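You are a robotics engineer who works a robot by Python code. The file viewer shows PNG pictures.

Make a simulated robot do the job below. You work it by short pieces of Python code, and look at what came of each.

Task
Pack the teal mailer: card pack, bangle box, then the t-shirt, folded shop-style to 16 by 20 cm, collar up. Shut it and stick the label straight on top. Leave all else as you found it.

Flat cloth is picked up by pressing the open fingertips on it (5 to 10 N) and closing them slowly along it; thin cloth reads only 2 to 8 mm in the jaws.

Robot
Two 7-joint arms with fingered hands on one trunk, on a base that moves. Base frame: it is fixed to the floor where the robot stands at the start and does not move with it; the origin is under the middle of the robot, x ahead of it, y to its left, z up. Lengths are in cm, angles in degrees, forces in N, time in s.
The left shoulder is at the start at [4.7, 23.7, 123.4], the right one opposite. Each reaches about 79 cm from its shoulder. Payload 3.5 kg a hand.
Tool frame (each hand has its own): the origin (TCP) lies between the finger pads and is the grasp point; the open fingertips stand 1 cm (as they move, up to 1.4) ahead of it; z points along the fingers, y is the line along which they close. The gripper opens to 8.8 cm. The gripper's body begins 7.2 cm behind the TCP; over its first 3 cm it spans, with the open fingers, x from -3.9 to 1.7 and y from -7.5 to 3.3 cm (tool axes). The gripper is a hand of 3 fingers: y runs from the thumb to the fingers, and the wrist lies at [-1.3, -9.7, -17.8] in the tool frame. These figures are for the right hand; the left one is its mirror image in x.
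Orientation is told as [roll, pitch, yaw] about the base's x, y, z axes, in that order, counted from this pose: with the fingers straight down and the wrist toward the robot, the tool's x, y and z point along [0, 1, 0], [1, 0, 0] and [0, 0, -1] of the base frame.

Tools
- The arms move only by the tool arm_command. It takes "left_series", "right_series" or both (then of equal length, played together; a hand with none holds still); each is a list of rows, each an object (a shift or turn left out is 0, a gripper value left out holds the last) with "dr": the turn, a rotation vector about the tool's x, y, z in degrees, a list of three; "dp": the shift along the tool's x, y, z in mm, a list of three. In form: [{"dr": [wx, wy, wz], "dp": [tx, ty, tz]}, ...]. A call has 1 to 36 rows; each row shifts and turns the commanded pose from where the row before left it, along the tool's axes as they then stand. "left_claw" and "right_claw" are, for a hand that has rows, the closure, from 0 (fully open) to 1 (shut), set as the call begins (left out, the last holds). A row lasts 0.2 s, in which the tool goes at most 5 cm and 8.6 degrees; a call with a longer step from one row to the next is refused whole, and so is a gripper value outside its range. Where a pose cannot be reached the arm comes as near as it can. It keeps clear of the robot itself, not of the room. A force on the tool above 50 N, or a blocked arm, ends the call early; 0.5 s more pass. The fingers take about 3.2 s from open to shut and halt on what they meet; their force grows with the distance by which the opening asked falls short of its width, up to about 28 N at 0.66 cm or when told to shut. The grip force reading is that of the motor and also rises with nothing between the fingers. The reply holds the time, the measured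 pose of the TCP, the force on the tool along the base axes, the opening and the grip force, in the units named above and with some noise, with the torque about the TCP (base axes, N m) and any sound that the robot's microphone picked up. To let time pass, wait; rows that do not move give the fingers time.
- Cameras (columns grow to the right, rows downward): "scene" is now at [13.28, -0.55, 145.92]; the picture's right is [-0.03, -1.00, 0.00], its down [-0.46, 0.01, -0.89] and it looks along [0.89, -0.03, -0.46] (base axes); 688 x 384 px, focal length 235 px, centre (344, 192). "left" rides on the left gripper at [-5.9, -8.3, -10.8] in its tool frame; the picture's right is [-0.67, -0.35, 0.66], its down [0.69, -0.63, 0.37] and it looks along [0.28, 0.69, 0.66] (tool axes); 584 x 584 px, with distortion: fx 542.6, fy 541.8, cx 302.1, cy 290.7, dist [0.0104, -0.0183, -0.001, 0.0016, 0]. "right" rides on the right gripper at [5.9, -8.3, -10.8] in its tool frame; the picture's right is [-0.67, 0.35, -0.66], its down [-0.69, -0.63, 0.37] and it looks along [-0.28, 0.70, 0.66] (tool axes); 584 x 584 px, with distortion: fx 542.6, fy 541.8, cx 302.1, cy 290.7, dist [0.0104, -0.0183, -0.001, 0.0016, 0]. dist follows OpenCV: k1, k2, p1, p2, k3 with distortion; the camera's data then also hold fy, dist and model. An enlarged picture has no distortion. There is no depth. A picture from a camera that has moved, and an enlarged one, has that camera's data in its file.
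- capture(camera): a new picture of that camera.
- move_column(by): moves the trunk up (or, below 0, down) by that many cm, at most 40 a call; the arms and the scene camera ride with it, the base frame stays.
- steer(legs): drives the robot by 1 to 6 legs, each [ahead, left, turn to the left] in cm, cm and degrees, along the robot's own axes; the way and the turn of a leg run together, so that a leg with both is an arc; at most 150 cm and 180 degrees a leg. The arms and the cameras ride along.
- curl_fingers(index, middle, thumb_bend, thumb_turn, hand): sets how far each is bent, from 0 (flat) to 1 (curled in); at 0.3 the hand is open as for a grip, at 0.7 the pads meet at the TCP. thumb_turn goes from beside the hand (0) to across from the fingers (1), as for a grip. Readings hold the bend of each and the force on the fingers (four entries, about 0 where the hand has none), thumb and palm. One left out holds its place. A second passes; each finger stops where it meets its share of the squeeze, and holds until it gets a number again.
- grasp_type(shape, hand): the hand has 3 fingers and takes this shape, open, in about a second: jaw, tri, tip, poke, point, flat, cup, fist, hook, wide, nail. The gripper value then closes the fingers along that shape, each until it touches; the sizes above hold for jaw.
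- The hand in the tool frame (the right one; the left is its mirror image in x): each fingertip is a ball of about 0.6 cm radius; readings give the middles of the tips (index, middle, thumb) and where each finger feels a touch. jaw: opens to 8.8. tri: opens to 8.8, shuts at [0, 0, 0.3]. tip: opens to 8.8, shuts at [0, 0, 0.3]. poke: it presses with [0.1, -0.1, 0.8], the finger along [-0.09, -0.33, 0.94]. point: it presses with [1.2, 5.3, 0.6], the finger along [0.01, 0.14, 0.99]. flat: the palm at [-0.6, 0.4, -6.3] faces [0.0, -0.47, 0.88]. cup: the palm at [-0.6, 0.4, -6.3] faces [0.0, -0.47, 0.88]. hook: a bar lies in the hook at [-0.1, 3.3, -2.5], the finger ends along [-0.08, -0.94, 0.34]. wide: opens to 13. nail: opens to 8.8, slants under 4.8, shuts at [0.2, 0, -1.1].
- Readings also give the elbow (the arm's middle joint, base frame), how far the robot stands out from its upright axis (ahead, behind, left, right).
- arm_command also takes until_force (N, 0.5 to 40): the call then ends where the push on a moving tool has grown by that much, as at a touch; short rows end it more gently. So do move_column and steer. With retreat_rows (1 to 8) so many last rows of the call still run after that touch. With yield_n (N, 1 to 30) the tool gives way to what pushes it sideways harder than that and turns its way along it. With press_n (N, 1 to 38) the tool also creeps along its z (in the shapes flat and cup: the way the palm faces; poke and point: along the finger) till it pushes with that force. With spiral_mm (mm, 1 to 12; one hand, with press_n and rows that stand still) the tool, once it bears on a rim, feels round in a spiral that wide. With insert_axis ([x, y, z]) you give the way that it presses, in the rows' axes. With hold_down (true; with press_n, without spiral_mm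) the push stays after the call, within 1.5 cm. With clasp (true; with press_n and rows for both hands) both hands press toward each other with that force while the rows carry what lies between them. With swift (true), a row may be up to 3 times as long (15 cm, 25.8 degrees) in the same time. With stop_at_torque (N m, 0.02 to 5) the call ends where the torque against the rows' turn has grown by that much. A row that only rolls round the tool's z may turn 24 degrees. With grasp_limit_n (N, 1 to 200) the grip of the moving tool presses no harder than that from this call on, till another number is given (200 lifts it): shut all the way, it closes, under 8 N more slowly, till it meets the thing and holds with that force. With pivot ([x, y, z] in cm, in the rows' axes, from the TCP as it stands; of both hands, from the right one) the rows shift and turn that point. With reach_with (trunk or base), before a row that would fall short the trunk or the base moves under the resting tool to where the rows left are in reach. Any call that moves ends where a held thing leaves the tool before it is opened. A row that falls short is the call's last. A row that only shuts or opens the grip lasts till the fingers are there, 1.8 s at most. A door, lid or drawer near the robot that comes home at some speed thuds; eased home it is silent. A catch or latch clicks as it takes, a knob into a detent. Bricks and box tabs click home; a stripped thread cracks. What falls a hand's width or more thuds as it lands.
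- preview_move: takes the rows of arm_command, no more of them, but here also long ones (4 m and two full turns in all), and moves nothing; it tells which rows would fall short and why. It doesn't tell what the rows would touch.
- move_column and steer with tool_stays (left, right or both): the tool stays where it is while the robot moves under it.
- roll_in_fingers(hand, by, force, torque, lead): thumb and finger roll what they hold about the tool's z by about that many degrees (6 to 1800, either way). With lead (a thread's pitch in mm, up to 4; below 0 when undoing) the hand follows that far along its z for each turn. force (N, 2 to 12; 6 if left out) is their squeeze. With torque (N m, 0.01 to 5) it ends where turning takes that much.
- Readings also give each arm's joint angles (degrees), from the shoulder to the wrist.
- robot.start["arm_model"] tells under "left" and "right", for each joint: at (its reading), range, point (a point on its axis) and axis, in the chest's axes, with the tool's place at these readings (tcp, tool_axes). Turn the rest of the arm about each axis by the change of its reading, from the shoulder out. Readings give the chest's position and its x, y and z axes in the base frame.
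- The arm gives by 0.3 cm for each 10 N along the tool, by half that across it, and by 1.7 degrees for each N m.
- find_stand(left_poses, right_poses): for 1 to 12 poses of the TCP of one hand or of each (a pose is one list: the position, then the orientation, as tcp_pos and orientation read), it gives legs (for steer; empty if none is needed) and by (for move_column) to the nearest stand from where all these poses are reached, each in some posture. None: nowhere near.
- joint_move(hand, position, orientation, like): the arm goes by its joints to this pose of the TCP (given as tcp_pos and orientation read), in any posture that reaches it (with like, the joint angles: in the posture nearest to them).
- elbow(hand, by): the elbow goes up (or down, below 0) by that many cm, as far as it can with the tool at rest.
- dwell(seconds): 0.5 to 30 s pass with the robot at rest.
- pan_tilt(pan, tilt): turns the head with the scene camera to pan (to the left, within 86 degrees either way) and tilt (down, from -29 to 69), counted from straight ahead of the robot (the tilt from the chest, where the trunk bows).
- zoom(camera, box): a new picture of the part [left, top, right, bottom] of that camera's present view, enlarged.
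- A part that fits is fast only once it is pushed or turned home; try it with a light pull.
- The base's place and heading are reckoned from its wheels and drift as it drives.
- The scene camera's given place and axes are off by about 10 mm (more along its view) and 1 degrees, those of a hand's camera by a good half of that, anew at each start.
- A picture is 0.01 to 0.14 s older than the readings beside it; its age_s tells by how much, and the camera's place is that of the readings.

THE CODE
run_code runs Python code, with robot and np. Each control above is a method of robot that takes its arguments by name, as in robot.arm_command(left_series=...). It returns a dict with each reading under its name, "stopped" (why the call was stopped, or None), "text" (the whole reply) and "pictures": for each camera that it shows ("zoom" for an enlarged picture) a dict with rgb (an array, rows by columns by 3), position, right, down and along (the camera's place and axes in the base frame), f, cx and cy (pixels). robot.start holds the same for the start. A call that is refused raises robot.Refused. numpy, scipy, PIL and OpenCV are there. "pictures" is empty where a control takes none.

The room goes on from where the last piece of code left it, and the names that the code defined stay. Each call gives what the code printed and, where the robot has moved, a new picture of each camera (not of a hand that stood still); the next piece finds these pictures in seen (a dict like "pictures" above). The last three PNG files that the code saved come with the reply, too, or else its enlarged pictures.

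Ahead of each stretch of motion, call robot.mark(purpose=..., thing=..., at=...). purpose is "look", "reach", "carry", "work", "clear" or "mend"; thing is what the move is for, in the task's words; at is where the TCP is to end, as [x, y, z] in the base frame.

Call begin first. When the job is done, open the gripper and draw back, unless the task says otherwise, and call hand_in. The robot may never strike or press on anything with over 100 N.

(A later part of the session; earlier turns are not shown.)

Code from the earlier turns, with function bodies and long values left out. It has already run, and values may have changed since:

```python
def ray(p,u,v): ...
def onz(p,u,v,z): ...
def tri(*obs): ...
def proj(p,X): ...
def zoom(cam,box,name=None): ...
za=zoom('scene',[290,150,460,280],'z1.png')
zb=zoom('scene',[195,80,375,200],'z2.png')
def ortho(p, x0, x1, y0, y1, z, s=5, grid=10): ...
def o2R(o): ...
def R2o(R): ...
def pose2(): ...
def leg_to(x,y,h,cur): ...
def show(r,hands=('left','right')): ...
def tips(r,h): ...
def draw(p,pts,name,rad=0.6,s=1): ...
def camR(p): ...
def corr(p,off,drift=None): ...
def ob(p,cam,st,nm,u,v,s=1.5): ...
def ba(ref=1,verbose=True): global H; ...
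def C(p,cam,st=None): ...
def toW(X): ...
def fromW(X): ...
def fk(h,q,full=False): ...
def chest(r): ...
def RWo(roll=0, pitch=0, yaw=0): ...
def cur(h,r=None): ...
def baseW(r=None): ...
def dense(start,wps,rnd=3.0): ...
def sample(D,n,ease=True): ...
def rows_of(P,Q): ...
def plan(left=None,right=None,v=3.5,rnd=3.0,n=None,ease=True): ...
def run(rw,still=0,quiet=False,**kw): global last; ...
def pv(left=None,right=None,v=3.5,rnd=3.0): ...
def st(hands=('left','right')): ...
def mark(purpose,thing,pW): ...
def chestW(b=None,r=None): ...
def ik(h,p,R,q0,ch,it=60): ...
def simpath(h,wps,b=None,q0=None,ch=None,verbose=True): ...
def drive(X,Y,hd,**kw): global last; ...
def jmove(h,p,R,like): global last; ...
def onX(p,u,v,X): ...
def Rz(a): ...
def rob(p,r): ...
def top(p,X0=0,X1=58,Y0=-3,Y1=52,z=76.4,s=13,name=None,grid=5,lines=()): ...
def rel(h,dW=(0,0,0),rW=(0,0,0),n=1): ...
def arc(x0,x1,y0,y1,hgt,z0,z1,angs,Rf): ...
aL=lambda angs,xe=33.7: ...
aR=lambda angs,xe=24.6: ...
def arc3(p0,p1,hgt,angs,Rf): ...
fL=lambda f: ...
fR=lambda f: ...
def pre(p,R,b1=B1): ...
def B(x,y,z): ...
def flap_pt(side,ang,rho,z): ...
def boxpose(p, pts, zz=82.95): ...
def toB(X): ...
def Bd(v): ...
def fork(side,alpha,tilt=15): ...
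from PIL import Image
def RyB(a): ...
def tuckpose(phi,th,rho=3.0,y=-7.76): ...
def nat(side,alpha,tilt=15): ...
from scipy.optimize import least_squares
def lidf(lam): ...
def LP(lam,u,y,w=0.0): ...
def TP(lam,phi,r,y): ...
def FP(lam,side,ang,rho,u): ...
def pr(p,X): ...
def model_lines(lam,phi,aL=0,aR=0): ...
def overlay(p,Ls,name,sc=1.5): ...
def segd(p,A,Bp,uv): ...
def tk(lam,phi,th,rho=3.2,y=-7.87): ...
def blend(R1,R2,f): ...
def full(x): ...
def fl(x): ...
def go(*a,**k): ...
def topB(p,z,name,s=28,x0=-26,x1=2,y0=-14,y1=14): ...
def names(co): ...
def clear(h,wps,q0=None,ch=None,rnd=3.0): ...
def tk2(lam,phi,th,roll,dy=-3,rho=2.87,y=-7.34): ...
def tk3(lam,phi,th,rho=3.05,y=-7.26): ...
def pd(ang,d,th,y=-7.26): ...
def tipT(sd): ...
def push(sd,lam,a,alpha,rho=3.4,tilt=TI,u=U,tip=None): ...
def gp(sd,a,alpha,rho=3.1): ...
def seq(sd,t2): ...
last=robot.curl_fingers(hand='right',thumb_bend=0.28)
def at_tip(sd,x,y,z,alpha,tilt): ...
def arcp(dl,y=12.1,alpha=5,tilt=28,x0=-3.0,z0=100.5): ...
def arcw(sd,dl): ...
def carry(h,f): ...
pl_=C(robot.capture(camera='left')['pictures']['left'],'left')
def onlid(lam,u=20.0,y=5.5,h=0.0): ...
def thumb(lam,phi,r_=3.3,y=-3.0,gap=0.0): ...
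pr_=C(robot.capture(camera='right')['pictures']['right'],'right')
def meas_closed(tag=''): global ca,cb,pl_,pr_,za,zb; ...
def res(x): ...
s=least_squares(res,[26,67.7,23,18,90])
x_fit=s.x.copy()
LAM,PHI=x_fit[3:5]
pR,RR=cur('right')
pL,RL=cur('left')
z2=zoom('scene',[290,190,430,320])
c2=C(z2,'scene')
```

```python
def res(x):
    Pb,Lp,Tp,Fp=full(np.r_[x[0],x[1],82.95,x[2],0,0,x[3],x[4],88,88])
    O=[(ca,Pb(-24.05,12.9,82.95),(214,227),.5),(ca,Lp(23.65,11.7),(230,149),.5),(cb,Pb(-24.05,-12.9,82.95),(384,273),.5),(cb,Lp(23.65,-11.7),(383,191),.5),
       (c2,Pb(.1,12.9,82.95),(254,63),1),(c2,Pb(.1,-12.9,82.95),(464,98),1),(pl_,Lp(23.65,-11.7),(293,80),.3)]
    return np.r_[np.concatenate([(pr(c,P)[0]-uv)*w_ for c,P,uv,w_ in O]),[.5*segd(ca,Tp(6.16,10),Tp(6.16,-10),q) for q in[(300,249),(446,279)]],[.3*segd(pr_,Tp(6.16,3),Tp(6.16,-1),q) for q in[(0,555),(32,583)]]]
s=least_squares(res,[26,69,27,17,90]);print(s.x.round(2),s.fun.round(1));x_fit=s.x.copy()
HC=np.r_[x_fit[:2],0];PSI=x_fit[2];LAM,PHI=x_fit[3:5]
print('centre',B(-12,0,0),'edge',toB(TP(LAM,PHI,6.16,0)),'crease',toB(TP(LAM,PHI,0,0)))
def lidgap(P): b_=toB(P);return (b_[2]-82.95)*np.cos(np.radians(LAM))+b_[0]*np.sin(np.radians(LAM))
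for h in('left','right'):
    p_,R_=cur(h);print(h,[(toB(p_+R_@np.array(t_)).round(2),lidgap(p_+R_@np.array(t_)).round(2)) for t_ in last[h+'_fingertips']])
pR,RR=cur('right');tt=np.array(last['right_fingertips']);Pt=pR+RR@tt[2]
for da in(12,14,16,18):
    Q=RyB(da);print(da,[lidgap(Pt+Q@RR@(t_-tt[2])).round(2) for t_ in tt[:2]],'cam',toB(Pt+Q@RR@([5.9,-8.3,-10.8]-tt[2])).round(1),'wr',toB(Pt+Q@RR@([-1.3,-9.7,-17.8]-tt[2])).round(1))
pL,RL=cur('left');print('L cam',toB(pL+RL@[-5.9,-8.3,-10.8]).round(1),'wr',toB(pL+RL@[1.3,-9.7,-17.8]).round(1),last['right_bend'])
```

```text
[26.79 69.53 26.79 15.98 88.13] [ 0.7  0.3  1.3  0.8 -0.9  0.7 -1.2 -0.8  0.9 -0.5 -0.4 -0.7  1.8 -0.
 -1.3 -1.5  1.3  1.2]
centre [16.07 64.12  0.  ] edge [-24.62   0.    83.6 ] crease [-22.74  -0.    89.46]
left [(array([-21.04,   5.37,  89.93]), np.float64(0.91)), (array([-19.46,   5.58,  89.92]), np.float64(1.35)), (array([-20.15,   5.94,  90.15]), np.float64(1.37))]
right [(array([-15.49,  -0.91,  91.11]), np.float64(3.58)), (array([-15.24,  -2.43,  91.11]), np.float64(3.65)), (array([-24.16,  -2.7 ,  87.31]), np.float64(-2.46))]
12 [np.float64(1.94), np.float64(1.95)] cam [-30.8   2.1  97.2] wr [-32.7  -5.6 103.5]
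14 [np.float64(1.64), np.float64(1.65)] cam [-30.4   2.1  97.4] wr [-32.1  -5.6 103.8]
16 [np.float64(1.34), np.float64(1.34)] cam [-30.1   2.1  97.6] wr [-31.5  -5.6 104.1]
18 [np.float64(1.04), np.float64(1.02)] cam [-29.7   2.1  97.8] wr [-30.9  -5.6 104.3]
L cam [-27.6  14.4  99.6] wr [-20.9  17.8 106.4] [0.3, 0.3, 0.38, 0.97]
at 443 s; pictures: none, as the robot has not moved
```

```python
def tipped(da,up):
    Q=RyB(da);return Pt+[0,0,up]-Q@RR@tt[2],Q@RR
WRd=[tipped(7,0.07),tipped(14,0.14),tipped(21.8,0.22)]
p_,R_=WRd[-1];print([lidgap(p_+R_@t_).round(2) for t_ in tt[:2]]);simpath('right',WRd)
mark('work','tuck flap of the teal mailer',WRd[-1][0])
go(right=WRd,v=2.0,rnd=0,still=2);st(['left'])
p_,R_=cur('right');print([(toB(p_+R_@np.array(t_)).round(2),lidgap(p_+R_@np.array(t_)).round(2)) for t_ in last['right_fingertips']],last['right_bend'])
meas_closed()
```

```text
[np.float64(0.66), np.float64(0.63)]
right [10.13 58.75 88.84] err 0.01 q [  28.    9.  -69.   89.  134.   79. -127.] sh [-13.  16. 133.] el [  1.  21. 106.] wr [ -1.  49. 103.]
right [10.26 58.81 88.36] err 0.01 q [  30.    9.  -67.   88.  144.   80. -131.] sh [-13.  16. 133.] el [  2.  21. 107.] wr [  1.  50. 104.]
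right [10.33 58.85 87.81] err 0.01 q [  33.    8.  -64.   85.  154.   81. -136.] sh [-12.  16. 133.] el [  3.  22. 107.] wr [  3.  51. 105.]
t 445.8 stopped None base [-24.11  36.91  23.2 ] chest [-26.23  36.13 132.27]
  ! ['left_mean force: [-0.22, -0.47, 0.05]', 'right_mean force: [-2.99, 0.02, 0.78]', 'right_touch: [-, -, [-0.01, -4.27, 0.36]]', "right joints allow a turn about the tool's z of: [50.0, -10.0]", 'stops so far: 1']
  right [10.39 58.89 87.92] [ 3.  -3.4 34. ] F [-0.5  -2.96  0.9 ] w 7.73 g 0.0 ff [0.0, 0.1, 0.0, 0.0, 1.3, 0.0] 
     q [32.6, 8.2, -64.3, 85.8, 153.0, 81.9, -136.1] el [  3.09  22.27 107.4 ]
t 445.8 stopped None base [-24.11  36.91  23.2 ] chest [-26.23  36.13 132.27]
  ! ['left_mean force: [-0.22, -0.47, 0.05]', 'right_mean force: [-2.99, 0.02, 0.78]', 'right_touch: [-, -, [-0.01, -4.27, 0.36]]', "right joints allow a turn about the tool's z of: [50.0, -10.0]", 'stops so far: 1']
  left [ 6.05 65.31 90.14] [  0.3  -8.3 -55.2] F [ 0.56 -0.38  0.  ] w 0.0 g 2.9 ff [0.1, 0.0, 0.0, 0.0, 0.0, 0.0] 
     q [17.3, 38.1, -33.1, 95.3, 95.0, -67.8, -36.8] el [-28.32  79.42 109.6 ]
[(array([-14.63,  -0.9 ,  87.97]), np.float64(0.8)), (array([-14.4 ,  -2.42,  87.87]), np.float64(0.77)), (array([-24.05,  -2.74,  87.54]), np.float64(-2.21))] [0.3, 0.3, 0.38, 0.97]
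at 449 s; pictures: scene, right, za.png, zb.png
```

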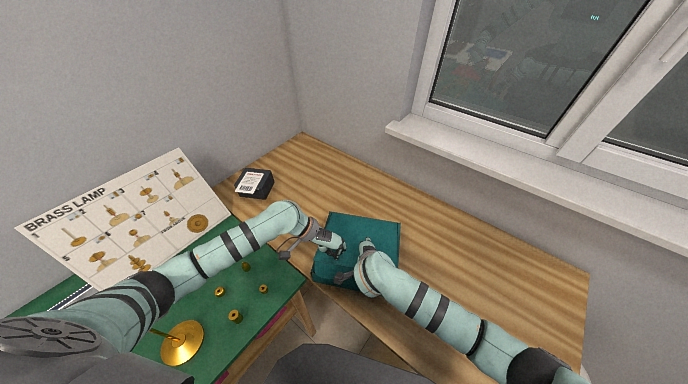

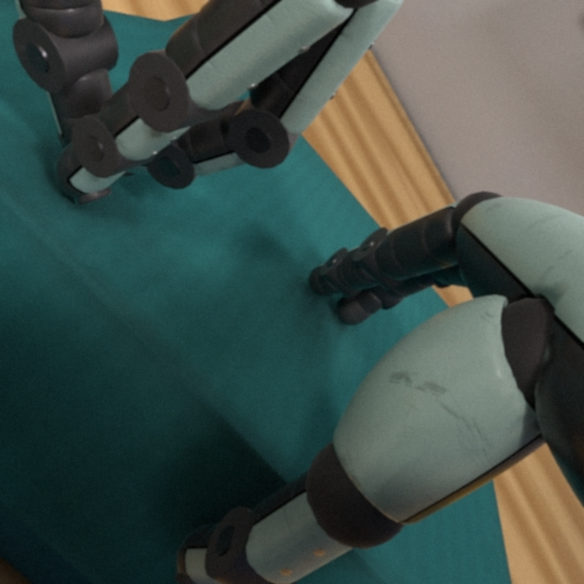

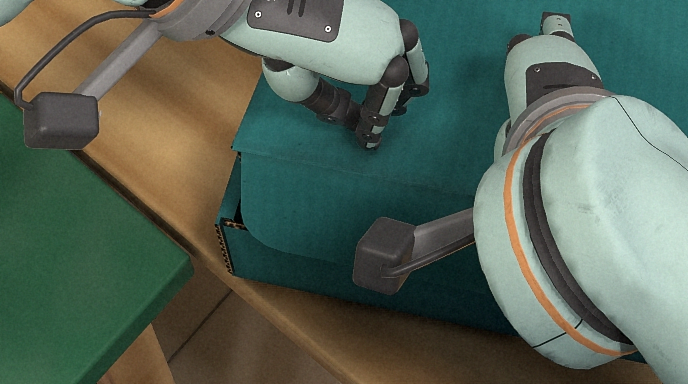

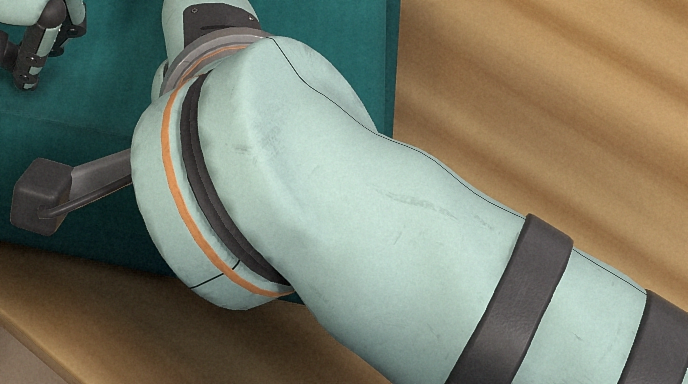

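```python
ch0=chestW()
for dz in(-9,-12,-15):
    ch=(ch0[0]+Rz(23)@[-0.19*dz,0,0]+[0,0,dz],ch0[1])
    qL_,e_,_=ik('left',*cur('left'),last['left_joint angles'],ch,200);qR_,e2,pt=ik('right',*cur('right'),last['right_joint angles'],ch,200)
    print(dz,'R',qR_.round(),e2,pt[3].round())
    for lean,pit in((0,5),(-10,10),(-10,20)):
        Rb=RyB(lean)@RWo(0,pit,PSI-90)
        W_=[(B(-12,5,93),blend(cur('left')[1],Rb,.5)),(B(2.6,0,87),Rb),(B(2.6,0,81.2),Rb),(B(1.4,0,81.2),Rb)]
        print('  ',lean,pit,toB(W_[-1][0]+Rb@[1.3,-9.7,-17.8]).round(1),end=' ');clear('left',W_,q0=qL_,ch=ch)
```

```text
-9 R [  39.   12.  -64.  103.  152.  103. -143.] 0.004211056194777964 [  8.  23. 101.]
   0 5 [ 2.7  8.1 99.8] left err 2.98 stem 10.3 lowest elbow 103.9 [ 68.   7. -66.   5. 133. -71. -74.]
   -10 10 [ -0.7   6.5 100.3] left err 0.61 stem 10.3 lowest elbow 103.9 [ 65.   7. -45.  11. 101. -64. -72.]
   -10 20 [ -0.8   3.  101.2] left err 0.82 stem 10.3 lowest elbow 103.9 [ 68.   5. -57.  11.  98. -63. -61.]
-12 R [  43.   13.  -64.  107.  152.  110. -146.] 0.0012662515938218829 [10. 24. 99.]
   0 5 [ 2.7  8.1 99.8] left err 1.69 stem 9.7 lowest elbow 102.3 [ 69.  11. -65.  11. 132. -74. -68.]
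   -10 10 [ -0.7   6.5 100.3] left err 0.03 stem 9.7 lowest elbow 102.3 [ 58.  15. -41.  37.  91. -72. -53.]
   -10 20 [ -0.8   3.  101.2] left err 0.03 stem 9.7 lowest elbow 102.3 [ 62.  13. -47.  34.  85. -74. -44.]
-15 R [  46.   14.  -63.  111.  152.  117. -148.] 0.006964781979081334 [12. 25. 98.]
   0 5 [ 2.7  8.1 99.8] left err 0.45 stem 9.7 lowest elbow 100.8 [ 72.   8. -43.   5. 114. -82. -66.]
   -10 10 [ -0.7   6.5 100.3] left err 0.03 stem 9.7 lowest elbow 100.8 [ 57.  20. -42.  48.  92. -77. -44.]
   -10 20 [ -0.8   3.  101.2] left err 0.03 stem 9.7 lowest elbow 100.8 [ 61.  18. -48.  46.  87. -80. -35.]
at 449 s; pictures: none, as the robot has not moved
```

```python
Rb=RyB(-10)@RWo(0,12,PSI-90)
W1=[(B(-19.5,5.6,92.5),cur('left')[1]),(B(-9,3.5,92),blend(cur('left')[1],Rb,.6))]
r=pv(left=W1)
if 'every row' in r['text']:
    mark('reach','back wall of the teal mailer',B(2.9,-0.5,81.2))
    go(left=W1,v=3,rnd=2,left_claw=0.6,quiet=True)
    last=robot.move_column(by=-13,tool_stays='both');st()
    W2_=[(B(2.9,-0.5,87),Rb),(B(2.9,-0.5,81.2),Rb)]
    clear('left',W2_);r=pv(left=W2_,rnd=2)
    if 'every row' in r['text']:
        go(left=W2_,v=2.5,rnd=2,still=1)
z2=zoom('scene',[290,160,450,310],'z2.png');c2=C(z2,'scene');overlay(c2,model_lines(16,85,87,87)[:3],'o1.png')
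```

```text
preview 6 every row is in reach
left fingertips at the last pose, as now bent (base frame): [[113.5, -38.8, 91.6], [114.3, -40.0, 91.7], [114.3, -39.2, 92.0]]
t 455.9 stopped None base [-24.11  36.91  23.2 ] chest [-23.77  37.15 119.14]
  ! ['right_touch: [-, -, [-0.06, -4.16, 0.29]]', 'stops so far: 1']
  left [17.2  68.54 92.05] [  6.3   3.8 -59.4] F [-0.89  0.12  0.3 ] w 3.48 g 0.0 ff [0.1, 0.1, 0.0, 0.1, 0.1, 0.0] 
     q [49.0, 42.3, -35.6, 95.9, 101.6, -89.0, -12.8] el [-14.72  83.86 104.8 ]
  right [10.4  58.91 87.97] [ 2.9 -3.5 34. ] F [ 0.96 -1.14  0.4 ] w 7.81 g 0.0 ff [0.0, 0.3, 0.0, 0.0, 0.8, 0.0] 
     q [49.4, 14.2, -63.1, 109.8, 150.7, 114.8, -146.6] el [10.94 24.35 98.4 ]
left err 0.03 stem 21.2 lowest elbow 104.7 [ 66.  15. -39.  33.  89. -74. -52.]
preview 8 every row is in reach
left fingertips at the last pose, as now bent (base frame): [[115.3, -52.2, 80.2], [116.2, -53.4, 80.4], [119.5, -50.0, 81.3]]
t 459.7 stopped None base [-24.11  36.91  23.2 ] chest [-23.71  37.12 119.14]
  ! ['right_touch: [-, [-0.94, 4.97, 0.84], [-0.05, -4.16, 0.35]]', "left joints allow a turn about the tool's z of: [0.0, -90.0]", 'stops so far: 1']
  left [29.68 70.41 81.11] [ 10.3  11.9 -61.1] F [-0.74  0.5  -1.5 ] w 3.48 g 0.1 ff [0.1, 0.1, 0.0, 0.1, 0.0, 0.0] 
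     q [65.4, 15.7, -39.0, 35.1, 88.9, -74.6, -50.7] el [ -3.15  72.23 106.5 ]
at 461 s; pictures: scene, left, z2.png, o1.png
```

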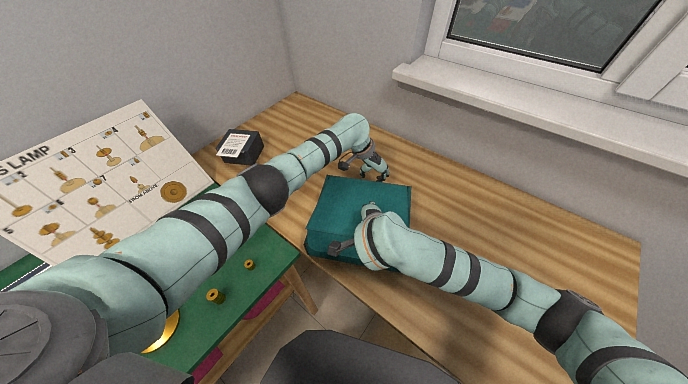

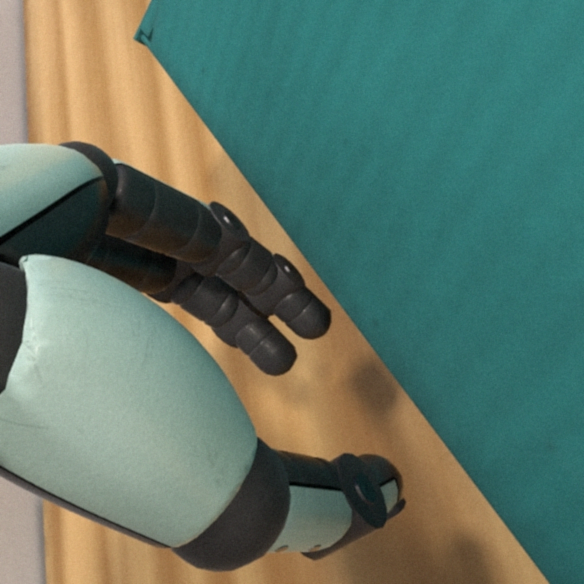

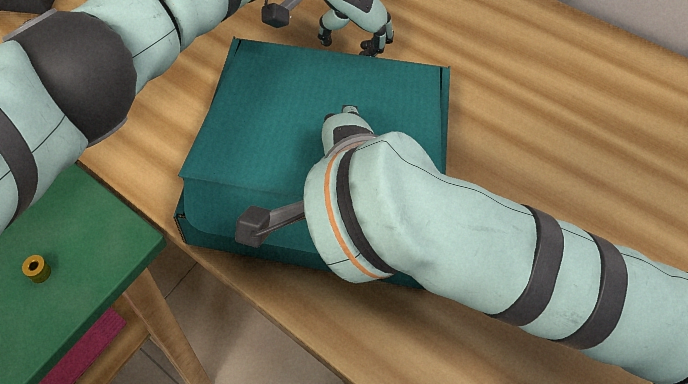

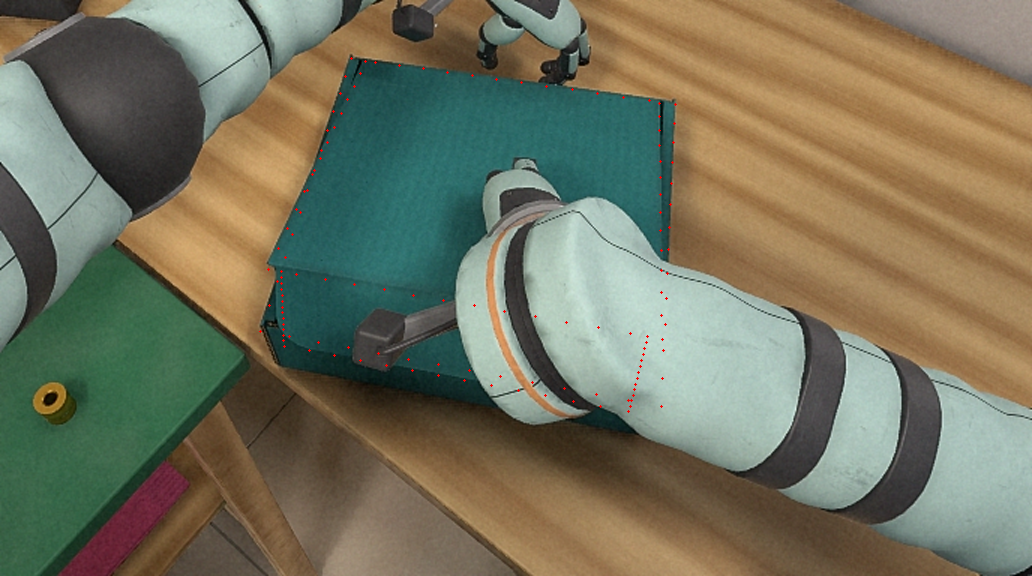

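```python
pR,RR=cur('right');tt=np.array(last['right_fingertips']);print(tt,[toB(pR+RR@t_).round(2) for t_ in tt])
Rbase=RR.copy()
def thp(x,z,da,y=-2.0): R_=RyB(-da)@Rbase;return B(x,y,z)-R_@tt[2],R_
WRe=[thp(-25.1,87.6,4,-2.5),thp(-25.75,86.5,12)]
for p_,R_ in WRe+[thp(-23.5,85.65,12),thp(-23.6,84.1,15)]: print([toB(p_+R_@t_).round(2) for t_ in tt])
mark('work','tuck flap of the teal mailer',WRe[-1][0])
go(left=[(B(1.45,-0.5,81.2),Rb)],right=WRe,v=1.5,rnd=0.2,still=1)
z2=zoom('scene',[290,160,450,310],'z2.png');c2=C(z2,'scene');overlay(c2,model_lines(16.5,74,87,87)[:3],'o1.png')
pl_=C(robot.capture(camera='left')['pictures']['left'],'left');overlay(pl_,model_lines(16.5,74,87,87)[:3],'o_left.png',1.1)
```

```text
[[ 0.58  4.91  0.27]
 [-0.97  5.01  0.29]
 [ 0.08 -4.62  0.07]] [array([-14.61,  -0.91,  87.96]), array([-14.31,  -2.43,  87.87]), array([-24.  ,  -2.61,  87.55])]
[array([-15.77,  -0.8 ,  88.66]), array([-15.46,  -2.32,  88.59]), array([-25.1,  -2.5,  87.6])]
[array([-16.66,  -0.3 ,  88.85]), array([-16.34,  -1.82,  88.82]), array([-25.75,  -2.  ,  86.5 ])]
[array([-14.41,  -0.3 ,  88.  ]), array([-14.09,  -1.82,  87.97]), array([-23.5 ,  -2.  ,  85.65])]
[array([-14.64,  -0.3 ,  86.92]), array([-14.33,  -1.82,  86.91]), array([-23.6,  -2. ,  84.1])]
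t 462.9 stopped None base [-24.11  36.91  23.2 ] chest [-23.68  37.14 119.14]
  ! ['left_touch: [[-1.32, 3.39, -2.8], -, -]', "left joints allow a turn about the tool's z of: [10.0, -90.0]", "right joints allow a turn about the tool's z of: [40.0, -30.0]", 'stops so far: 1']
  left [28.26 69.7  81.22] [ 10.2  11.9 -61. ] F [-0.02  0.61 -0.3 ] w 3.48 g 0.1 ff [0.8, 0.0, 0.0, 0.0, 0.1, 0.0] 
     q [61.2, 19.1, -40.2, 46.5, 87.7, -76.6, -43.4] el [ -4.94  73.98 104.9 ]
  right [ 8.47 58.52 87.77] [  1.1 -15.2  34.2] F [ 1.52 -2.22  0.5 ] w 8.21 g 0.1 ff [0.0, 0.0, 0.0, 0.0, 0.1, 0.0] 
     q [48.4, 14.3, -73.0, 114.1, 134.0, 117.0, -141.4] el [10.37 23.92 97.7 ]
at 463 s; pictures: scene, right, left, z2.png, o1.png, o_left.png
```

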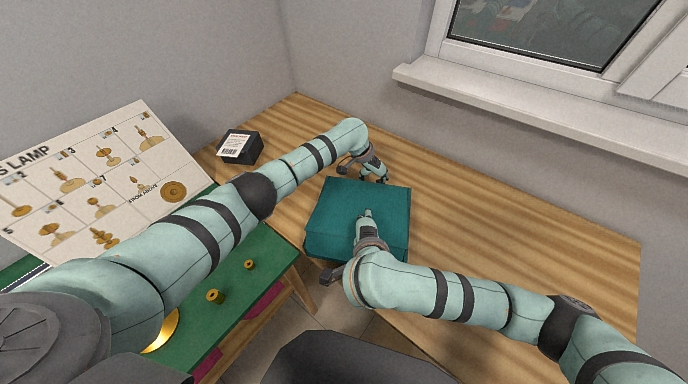

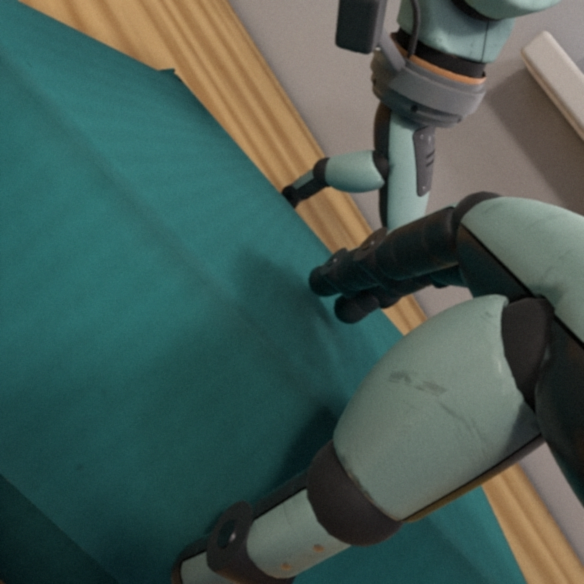

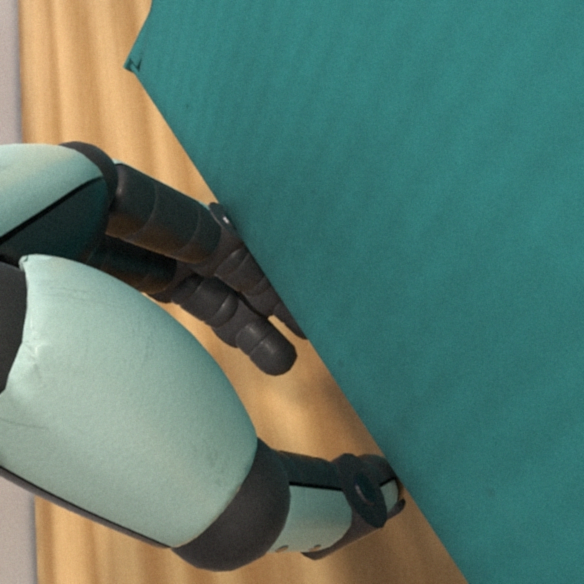

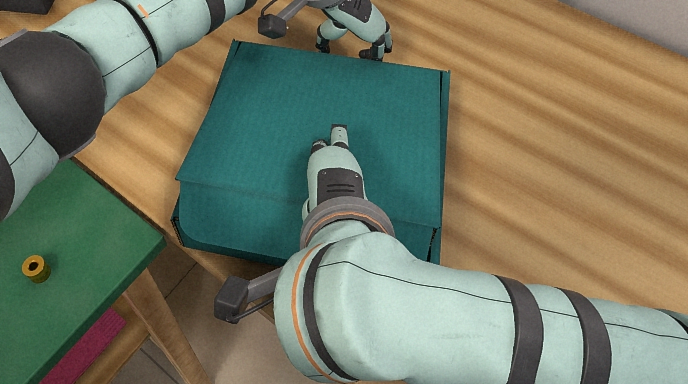

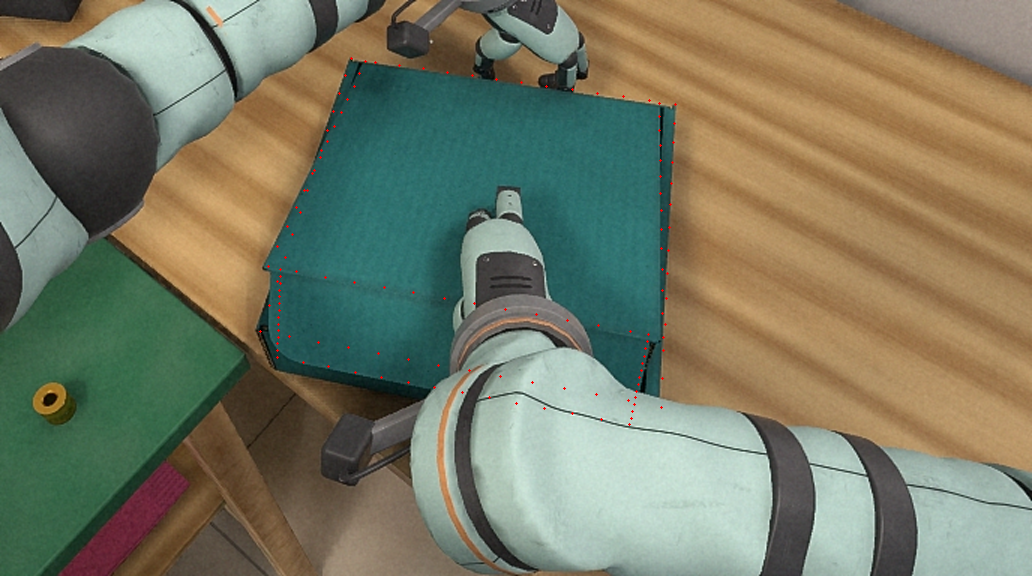

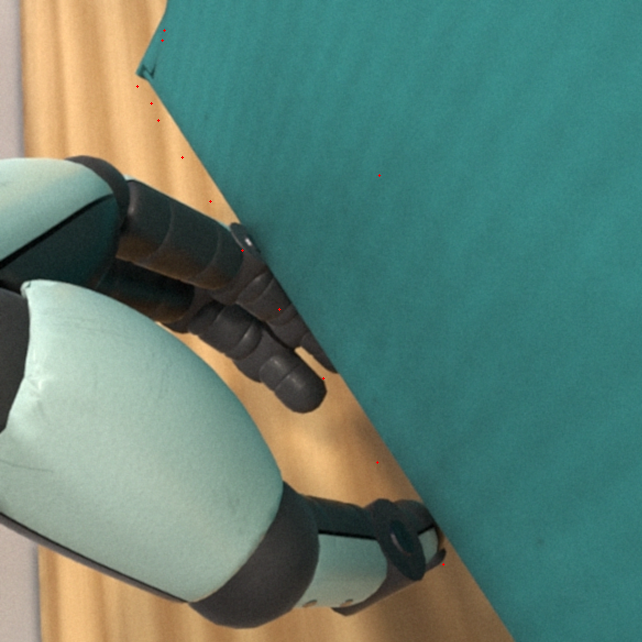

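```python
WRf=[thp(-24.8,86.15,12),thp(-23.55,85.7,12)]
mark('work','tuck flap of the teal mailer',WRf[-1][0])
go(right=WRf,v=0.7,rnd=0.2,until_force=12,still=2);st(['left'])
z2=zoom('scene',[290,160,450,310]);c2=C(z2,'scene')
za=zoom('scene',[298,222,358,275],'za.png');ca=C(za,'scene')
pr_=C(robot.capture(camera='right')['pictures']['right'],'right');Image.fromarray(z2['rgb']).save('z2.png')
p_,R_=cur('right');print([toB(p_+R_@np.array(t_)).round(2) for t_ in last['right_fingertips']])
```

```text
t 465.1 stopped None base [-24.11  36.91  23.2 ] chest [-23.71  37.11 119.14]
  ! ['left_mean force: [1.05, -0.35, -0.27]', 'left_touch: [[-1.22, 3.37, -2.77], -, -]', 'right_mean force: [-3.07, 0.34, 0.85]', 'right_touch: [-, -, [-0.01, -4.35, 0.26]]', "right joints allow a turn about the tool's z of: [50.0, -30.0]", 'stops so far: 1']
  right [10.3  59.55 86.99] [  1.6 -15.4  34.2] F [-1.14 -3.28  0.6 ] w 8.1 g 0.0 ff [0.0, 0.0, 0.0, 0.0, 2.6, 0.1] 
     q [47.5, 14.2, -70.6, 110.1, 137.6, 110.1, -139.5] el [10.15 23.75 97.4 ]
t 465.1 stopped None base [-24.11  36.91  23.2 ] chest [-23.71  37.11 119.14]
  ! ['left_mean force: [1.05, -0.35, -0.27]', 'left_touch: [[-1.22, 3.37, -2.77], -, -]', 'right_mean force: [-3.07, 0.34, 0.85]', 'right_touch: [-, -, [-0.01, -4.35, 0.26]]', "right joints allow a turn about the tool's z of: [50.0, -30.0]", 'stops so far: 1']
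  left [28.25 69.69 81.24] [ 10.2  11.9 -61. ] F [ 0.74  1.01 -0.2 ] w 3.48 g 0.1 ff [1.5, 0.0, 0.0, 0.0, 0.0, 0.1] 
     q [61.3, 19.1, -40.2, 46.4, 87.7, -76.6, -43.5] el [ -4.94  73.98 104.9 ]
[array([-14.53,  -0.27,  88.05]), array([-14.22,  -1.79,  88.01]), array([-23.79,  -2.13,  85.63])]
at 467 s; pictures: scene, right, za.png, z2.png
```

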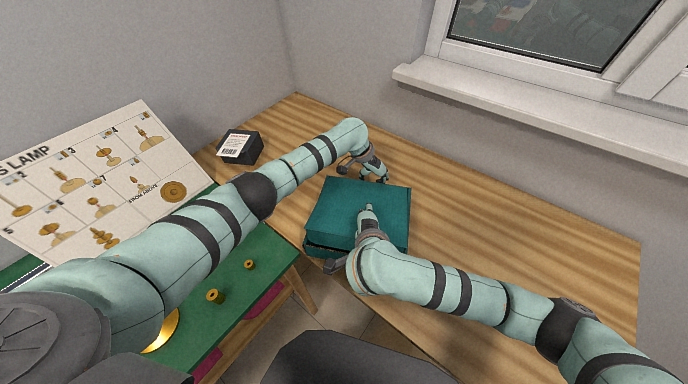

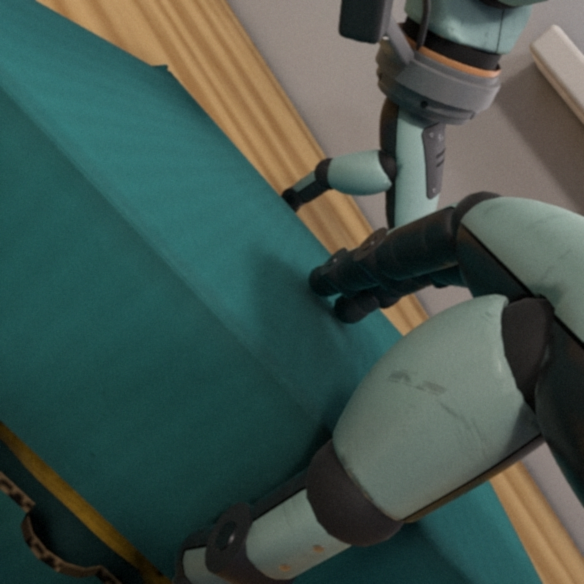

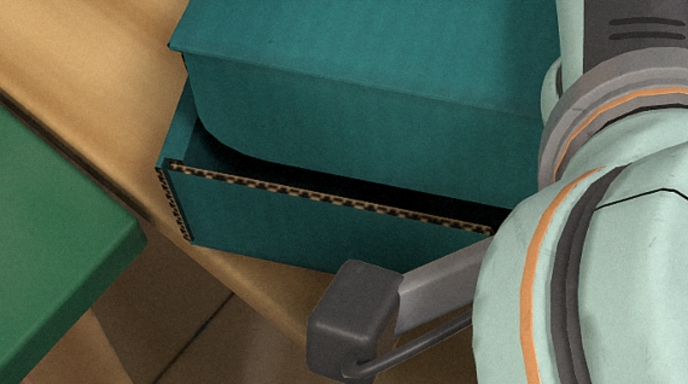

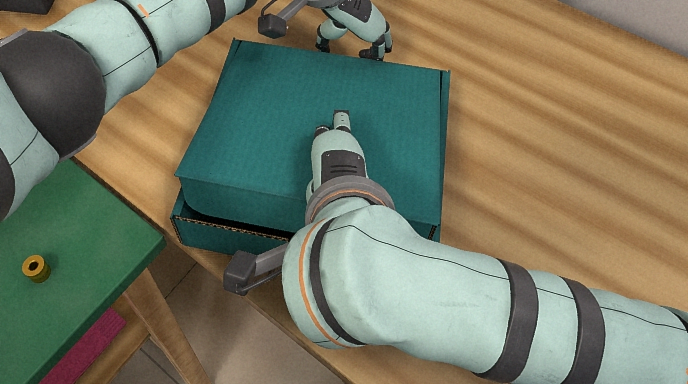

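```python
def res(x):
    Pb,Lp,Tp,Fp=full(np.r_[x[0],x[1],82.95,x[2],0,0,x[3],x[4],88,88])
    O=[(ca,Pb(-24.05,12.9,82.95),(156,166),.5),(ca,Lp(23.65,11.7),(168,44),.5),(c2,Lp(23.65,-11.7),(441,224),1),
       (c2,Pb(.1,12.9,82.95),(233,39),1),(c2,Pb(.1,-12.9,82.95),(450,71),1)]
    return np.r_[np.concatenate([(pr(c,P)[0]-uv)*w_ for c,P,uv,w_ in O]),[.5*segd(ca,Tp(6.16,10),Tp(6.16,-10),q) for q in[(270,160),(495,209)]],[.3*segd(pr_,Tp(6.16,3),Tp(6.16,-1),q) for q in[(0,422),(168,578)]]]
s=least_squares(res,[26,69,27,17,104]);print(s.x.round(2),s.fun.round(1));x_fit=s.x.copy()
Pb,Lp,Tp,Fp=full(np.r_[x_fit[0],x_fit[1],82.95,x_fit[2],0,0,x_fit[3],x_fit[4],88,88])
edge=Rz(-x_fit[2])@(Tp(6.16,0)-[x_fit[0],x_fit[1],0]);print('edge',edge)
if edge[0]>-23.35:
    dzl=edge[2]-82.0;zt=85.7-dzl;print('thumb to',zt)
    zt=max(zt,83.85)
    WRg=[thp(-23.6,(85.7+zt)/2,14),thp(-23.7,zt,16)]
    mark('work','lid of the teal mailer',WRg[-1][0])
    go(right=WRg,v=0.7,rnd=0.2,until_force=12,still=2);st(['left'])
    za=zoom('scene',[298,222,358,275],'za.png');ca=C(za,'scene')
```

```text
[26.75 69.49 25.95 16.94 99.73] [ 0.5  1.4  1.3 -0.2 -3.   0.4  1.4 -1.1 -0.2 -0.3 -2.1 -0.2  1.8  0.9]
edge [-23.4   -0.    83.73]
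at 467 s; pictures: none, as the robot has not moved
```

```python
WRg=[thp(-23.1,85.7,12),thp(-23.1,84.9,14),thp(-23.25,83.95,16)]
for p_,R_ in WRg: print([toB(p_+R_@t_).round(2) for t_ in tt])
mark('work','lid of the teal mailer',WRg[-1][0])
go(right=WRg,v=0.6,rnd=0.1,until_force=12,still=2);st(['left'])
za=zoom('scene',[298,222,358,275],'za.png');ca=C(za,'scene')
```

```text
[array([-14.01,  -0.3 ,  88.05]), array([-13.69,  -1.82,  88.02]), array([-23.1,  -2. ,  85.7])]
[array([-14.09,  -0.3 ,  87.57]), array([-13.78,  -1.82,  87.55]), array([-23.1,  -2. ,  84.9])]
[array([-14.34,  -0.3 ,  86.93]), array([-14.03,  -1.82,  86.92]), array([-23.25,  -2.  ,  83.95])]
t 469.8 stopped None base [-24.11  36.91  23.2 ] chest [-23.74  37.1  119.14]
  ! ['left_mean force: [1.05, -0.89, -0.14]', 'left_touch: [[-1.21, 3.41, -2.67], -, -]', 'right_mean force: [-3.48, 1.24, 1.49]', 'right_touch: [-, -, [-0.02, -4.22, 0.23]]', "right joints allow a turn about the tool's z of: [60.0, -30.0]", 'stops so far: 1']
  right [10.54 59.69 85.62] [  0.9 -19.3  34.4] F [-1.85 -3.28  1.4 ] w 7.81 g 0.1 ff [0.0, 0.2, 0.0, 0.1, 4.0, 0.0] 
     q [45.5, 14.1, -72.9, 108.0, 133.2, 106.0, -136.1] el [ 9.38 23.24 96.6 ]
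t 469.8 stopped None base [-24.11  36.91  23.2 ] chest [-23.74  37.1  119.14]
  ! ['left_mean force: [1.05, -0.89, -0.14]', 'left_touch: [[-1.21, 3.41, -2.67], -, -]', 'right_mean force: [-3.48, 1.24, 1.49]', 'right_touch: [-, -, [-0.02, -4.22, 0.23]]', "right joints allow a turn about the tool's z of: [60.0, -30.0]", 'stops so far: 1']
  left [28.24 69.68 81.26] [ 10.2  11.9 -60.9] F [ 1.12  0.86 -0.1 ] w 3.44 g 0.1 ff [2.0, 0.0, 0.0, 0.1, 0.0, 0.0] 
     q [61.4, 19.0, -40.2, 46.2, 87.7, -76.6, -43.5] el [ -4.94  73.98 104.9 ]
at 471 s; pictures: scene, right, za.png
```

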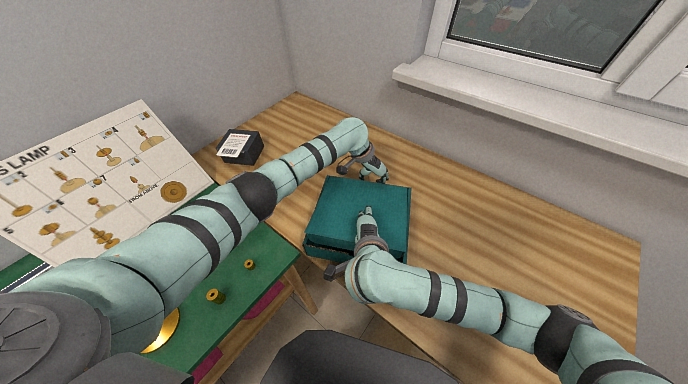

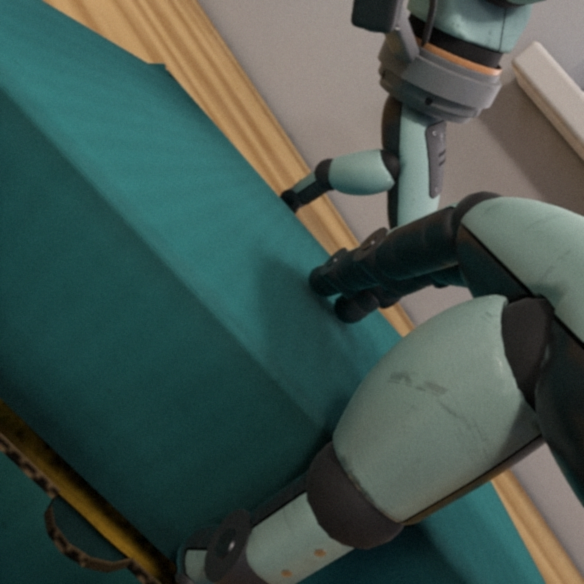

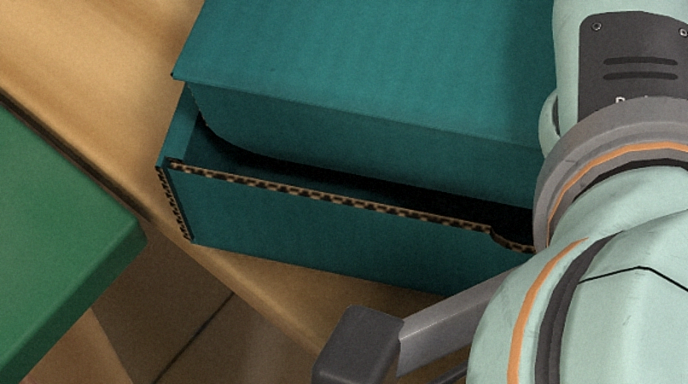

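```python
tt=np.array(last['right_fingertips']);pR,RR=cur('right');print([toB(pR+RR@t_).round(2) for t_ in tt])
fm=(tt[0]+tt[1])/2
def fng(x,z,da,y=-1.05): R_=RyB(-da)@Rbase;return B(x,y,z)-R_@fm,R_
WRh=[fng(-14.5,86.4,13),fng(-15.0,85.6,6),fng(-15.0,84.5,-2),fng(-15.0,83.45,-9)]
for p_,R_ in WRh: print([toB(p_+R_@t_).round(2) for t_ in [tt[0],tt[1],np.array([.05,-5,.1])]])
clear('right',WRh,rnd=.1);r=pv(right=WRh,rnd=.1)
if 'every row' in r['text']:
    mark('work','lid of the teal mailer',WRh[-1][0])
    go(right=WRh,v=1.6,rnd=0.1,until_force=9,still=2);st(['left'])
    p_,R_=cur('right');print([toB(p_+R_@np.array(t_)).round(2) for t_ in last['right_fingertips']])
    za=zoom('scene',[290,170,430,290],'za.png');ca=C(za,'scene')
```

```text
[array([-14.34,  -0.25,  87.  ]), array([-14.03,  -1.78,  86.99]), array([-23.29,  -2.01,  83.98])]
[array([-14.66,  -0.29,  86.41]), array([-14.34,  -1.81,  86.39]), array([-24.06,  -2.07,  83.77])]
[array([-15.15,  -0.29,  85.63]), array([-14.85,  -1.81,  85.57]), array([-24.81,  -2.07,  84.15])]
[array([-15.15,  -0.29,  84.55]), array([-14.85,  -1.81,  84.45]), array([-24.91,  -2.07,  84.43])]
[array([-15.14,  -0.29,  83.52]), array([-14.86,  -1.81,  83.38]), array([-24.85,  -2.07,  84.59])]
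right err 0.00 stem 48.7 lowest elbow 96.6 [  48.   12.  -61.  102.  160.  109. -146.]
preview 6 every row is in reach
right fingertips at the last pose, as now bent (base frame): [[107.4, -36.4, 83.5], [106.4, -37.4, 83.3], [100.5, -29.5, 84.5]]
t 475.8 stopped None base [-24.11  36.9   23.2 ] chest [-23.71  37.08 119.14]
  ! ['left_mean force: [0.68, 0.18, -0.04]', 'left_touch: [[-1.31, 3.5, -2.69], -, -]', 'right_mean force: [-0.69, -1.49, 6.11]', 'right_touch: [-, [-1.42, 4.97, 0.99], -]', "right joints allow a turn about the tool's z of: [90.0, -10.0]", 'stops so far: 1']
  right [ 9.79 59.22 84.32] [ 3.9  5.  33.9] F [ 1.   -1.55  5.5 ] w 8.21 g 0.1 ff [0.0, 5.5, 0.0, 0.1, 0.0, 0.0] 
     q [48.1, 12.1, -61.9, 102.3, 159.6, 110.0, -145.8] el [10.1  24.86 97.7 ]
t 475.8 stopped None base [-24.11  36.9   23.2 ] chest [-23.71  37.08 119.14]
  ! ['left_mean force: [0.68, 0.18, -0.04]', 'left_touch: [[-1.31, 3.5, -2.69], -, -]', 'right_mean force: [-0.69, -1.49, 6.11]', 'right_touch: [-, [-1.42, 4.97, 0.99], -]', "right joints allow a turn about the tool's z of: [90.0, -10.0]", 'stops so far: 1']
  left [28.24 69.66 81.26] [ 10.2  11.9 -61. ] F [ 0.01  0.81 -0.1 ] w 3.48 g 0.2 ff [1.0, 0.1, 0.1, 0.1, 0.0, 0.0] 
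     q [61.3, 19.1, -40.2, 46.4, 87.7, -76.6, -43.5] el [ -4.94  73.98 104.9 ]
[array([-15.16,  -0.37,  83.65]), array([-15.05,  -1.89,  83.49]), array([-24.78,  -2.17,  84.67])]
at 477 s; pictures: scene, right, za.png
```

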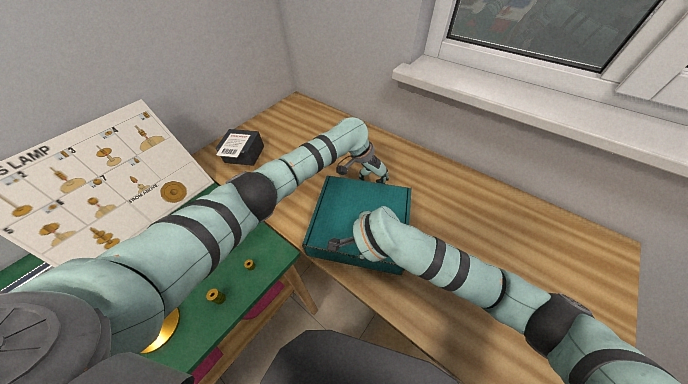

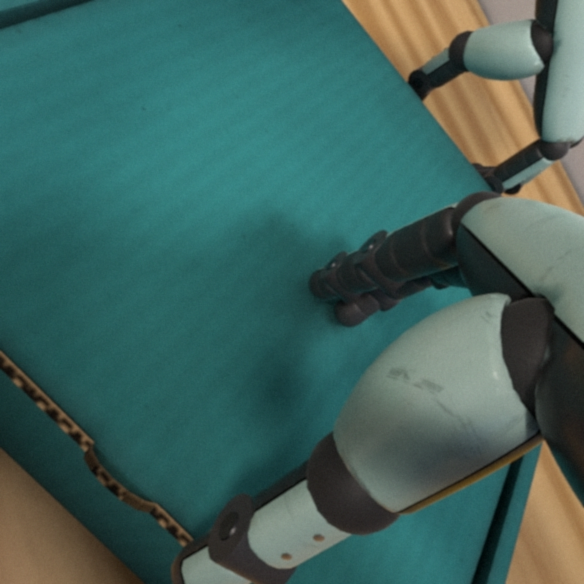

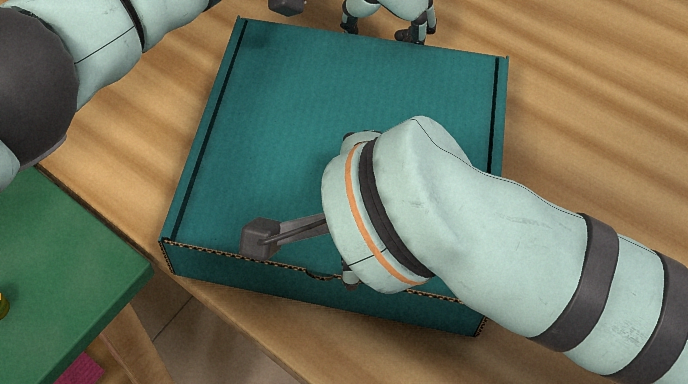

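```python
HC,PSI=boxpose(ca,dict(FL=(160,239),FR=(488,312),BR=(508,57),BL=(237,15)));print(HC,PSI)
RLq=RWo(-30,0,5);RRq=RWo(30,0,10);IT={1:np.array([-0.45,1.25,0.35]),-1:np.array([0.5,1.25,0.3])}
cen0=B(-12,0,0);psi0=PSI;cen1=np.array([15.6,64.1,0]);psi1=0.5
def side_pt(sd,f,gap,z=80.2):
    c_=cen0+(cen1-cen0)*f;Q=Rz(psi0+(psi1-psi0)*f);R_=RLq if sd>0 else RRq
    return c_+Q@np.array([7.0*sd+(0 if sd>0 else -1),sd*(12.9+0.6+gap),0])+[0,0,z]-R_@IT[sd],R_
pL,RL=cur('left');pR,RR=cur('right')
WL=[(pL+Bd([1.0,0,5.5]),RL),(B(-3,12,88),blend(RL,RLq,.7)),side_pt(1,0,2.2,85),side_pt(1,0,1.2)]
WR=[(pR+[0,0,3],RR),(B(-20,-12,88),blend(RR,RRq,.7)),side_pt(-1,0,2.4,85),side_pt(-1,0,1.4)]
WL2=[side_pt(1,f_,0) for f_ in(0.05,.33,.66,1)];WR2=[side_pt(-1,f_,0) for f_ in(0.05,.33,.66,1)]
simpath('left',WL+WL2);simpath('right',WR+WR2);dm=clear('left',WL+WL2,rnd=1);r=pv(left=WL,right=WR,rnd=2)
if 'every row' in r['text'] and dm>9.5:
    mark('reach','side walls of the teal mailer',WL[-1][0])
    go(left=WL,right=WR,v=3.2,rnd=2,left_claw=0.85,right_claw=0.85,still=1)
    za=zoom('scene',[285,165,435,300],'za.png');ca=C(za,'scene')
```

```text
corners [[-0.37, 70.6], [10.38, 47.41], [32.4, 57.88], [21.12, 81.3]] res 0.22 centre [15.86 64.29]
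[26.68 69.47  0.  ] 25.600710021197578
left [29.14 70.09 86.76] err 0.01 q [ 65.  21. -39.  49.  91. -83. -38.] sh [-28.  61. 120.] el [ -4.  75. 107.] wr [ 25.  74. 106.]
left [18.79 79.   88.  ] err 0.00 q [ 42.  44. -26.  77. 101. -75.   4.] sh [-28.  61. 119.] el [-18.  85. 103.] wr [ 11.  88. 104.]
left [14.09 81.92 85.08] err 0.01 q [ 29.  48. -20.  82. 101. -65.  16.] sh [-29.  61. 119.] el [-25.  85. 101.] wr [  4.  91. 100.]
left [14.53 81.02 80.28] err 0.01 q [ 28.  43. -21.  76.  98. -61.   9.] sh [-29.  61. 119.] el [-24.  83.  99.] wr [ 4. 90. 95.]
left [15.36 79.92 80.28] err 0.01 q [ 29.  42. -22.  76.  96. -60.  10.] sh [-29.  61. 119.] el [-23.  83.  99.] wr [ 5. 89. 95.]
left [17.14 79.65 80.28] err 0.00 q [ 32.  40. -23.  72.  96. -61.  10.] sh [-29.  61. 119.] el [-21.  82.  99.] wr [ 7. 89. 95.]
left [19.19 79.05 80.28] err 0.00 q [ 35.  37. -24.  68.  95. -60.   9.] sh [-29.  61. 119.] el [-19.  82.  99.] wr [ 9. 88. 95.]
left [21.19 78.11 80.28] err 0.00 q [ 38.  34. -25.  64.  94. -60.   9.] sh [-29.  61. 119.] el [-17.  81.  99.] wr [11. 87. 95.]
right [ 9.79 59.22 87.32] err 0.01 q [  52.   13.  -61.  105.  161.  115. -147.] sh [-10.  17. 119.] el [11. 26. 99.] wr [  4.  53. 106.]
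right [13.83 50.01 88.  ] err 0.03 q [  29.   28.  -48.  126.  157.  102. -133.] sh [-10.  17. 119.] el [ 7. 13. 95.] wr [  7.  40. 104.]
right [14.38 45.7  85.01] err 0.02 q [  14.   31.  -42.  128.  158.   85. -123.] sh [-10.  17. 119.] el [ 1.  7. 93.] wr [  7.  34. 100.]
right [13.95 46.6  80.21] err 0.02 q [  10.   28.  -44.  120.  156.   75. -120.] sh [-11.  17. 119.] el [-1.  8. 92.] wr [ 6. 35. 95.]
right [12.99 47.89 80.21] err 0.01 q [  11.   26.  -45.  119.  153.   77. -120.] sh [-11.  17. 119.] el [-2.  9. 91.] wr [ 5. 36. 95.]
right [11.02 48.16 80.21] err 0.00 q [   9.   24.  -47.  121.  150.   78. -120.] sh [-11.  17. 119.] el [-3.  9. 91.] wr [ 3. 37. 95.]
right [ 8.78 48.78 80.21] err 0.00 q [   8.   22.  -50.  122.  145.   80. -120.] sh [-11.  17. 119.] el [-4.  9. 90.] wr [ 1. 37. 95.]
right [ 6.59 49.74 80.21] err 0.00 q [   6.   20.  -52.  122.  140.   82. -120.] sh [-11.  17. 119.] el [-5. 10. 90.] wr [-1. 38. 95.]
left err 0.03 stem 11.2 lowest elbow 98.9 [ 38.  35. -25.  64.  94. -60.   9.]
preview 16 every row is in reach
left fingertips at the last pose, as now bent (base frame): [[125.9, -37.4, 80.2], [127.1, -37.1, 79.4], [125.3, -32.5, 79.9]]
right fingertips at the last pose, as now bent (base frame): [[93.8, -43.3, 79.9], [92.7, -43.7, 79.2], [90.3, -34.1, 79.9]]
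t 481.5 stopped None base [-24.11  36.91  23.2 ] chest [-23.8   37.12 119.06]
  ! ["left joints allow a turn about the tool's z of: [50.0, -140.0]", "right joints allow a turn about the tool's z of: [210.0, -360.0]", 'stops so far: 1']
  left [14.58 81.09 80.19] [-30.2   0.    4.7] F [0.92 0.08 1.4 ] w 1.33 g 0.1 ff [0.1, 0.0, 0.1, 0.0, 0.1, 0.1] 
     q [27.9, 42.7, -21.0, 75.4, 99.0, -61.7, 8.2] el [-23.61  83.03  99.  ]
  right [13.95 46.68 80.02] [30.3  0.2 10.1] F [ 1.57 -2.63  0.9 ] w 1.29 g 0.1 ff [0.0, 0.1, 0.0, 0.0, 0.1, 0.0] 
     q [10.3, 27.7, -43.4, 119.9, 156.3, 74.9, -120.1] el [-1.41  7.43 91.5 ]
at 482 s; pictures: scene, right, left, za.png
```

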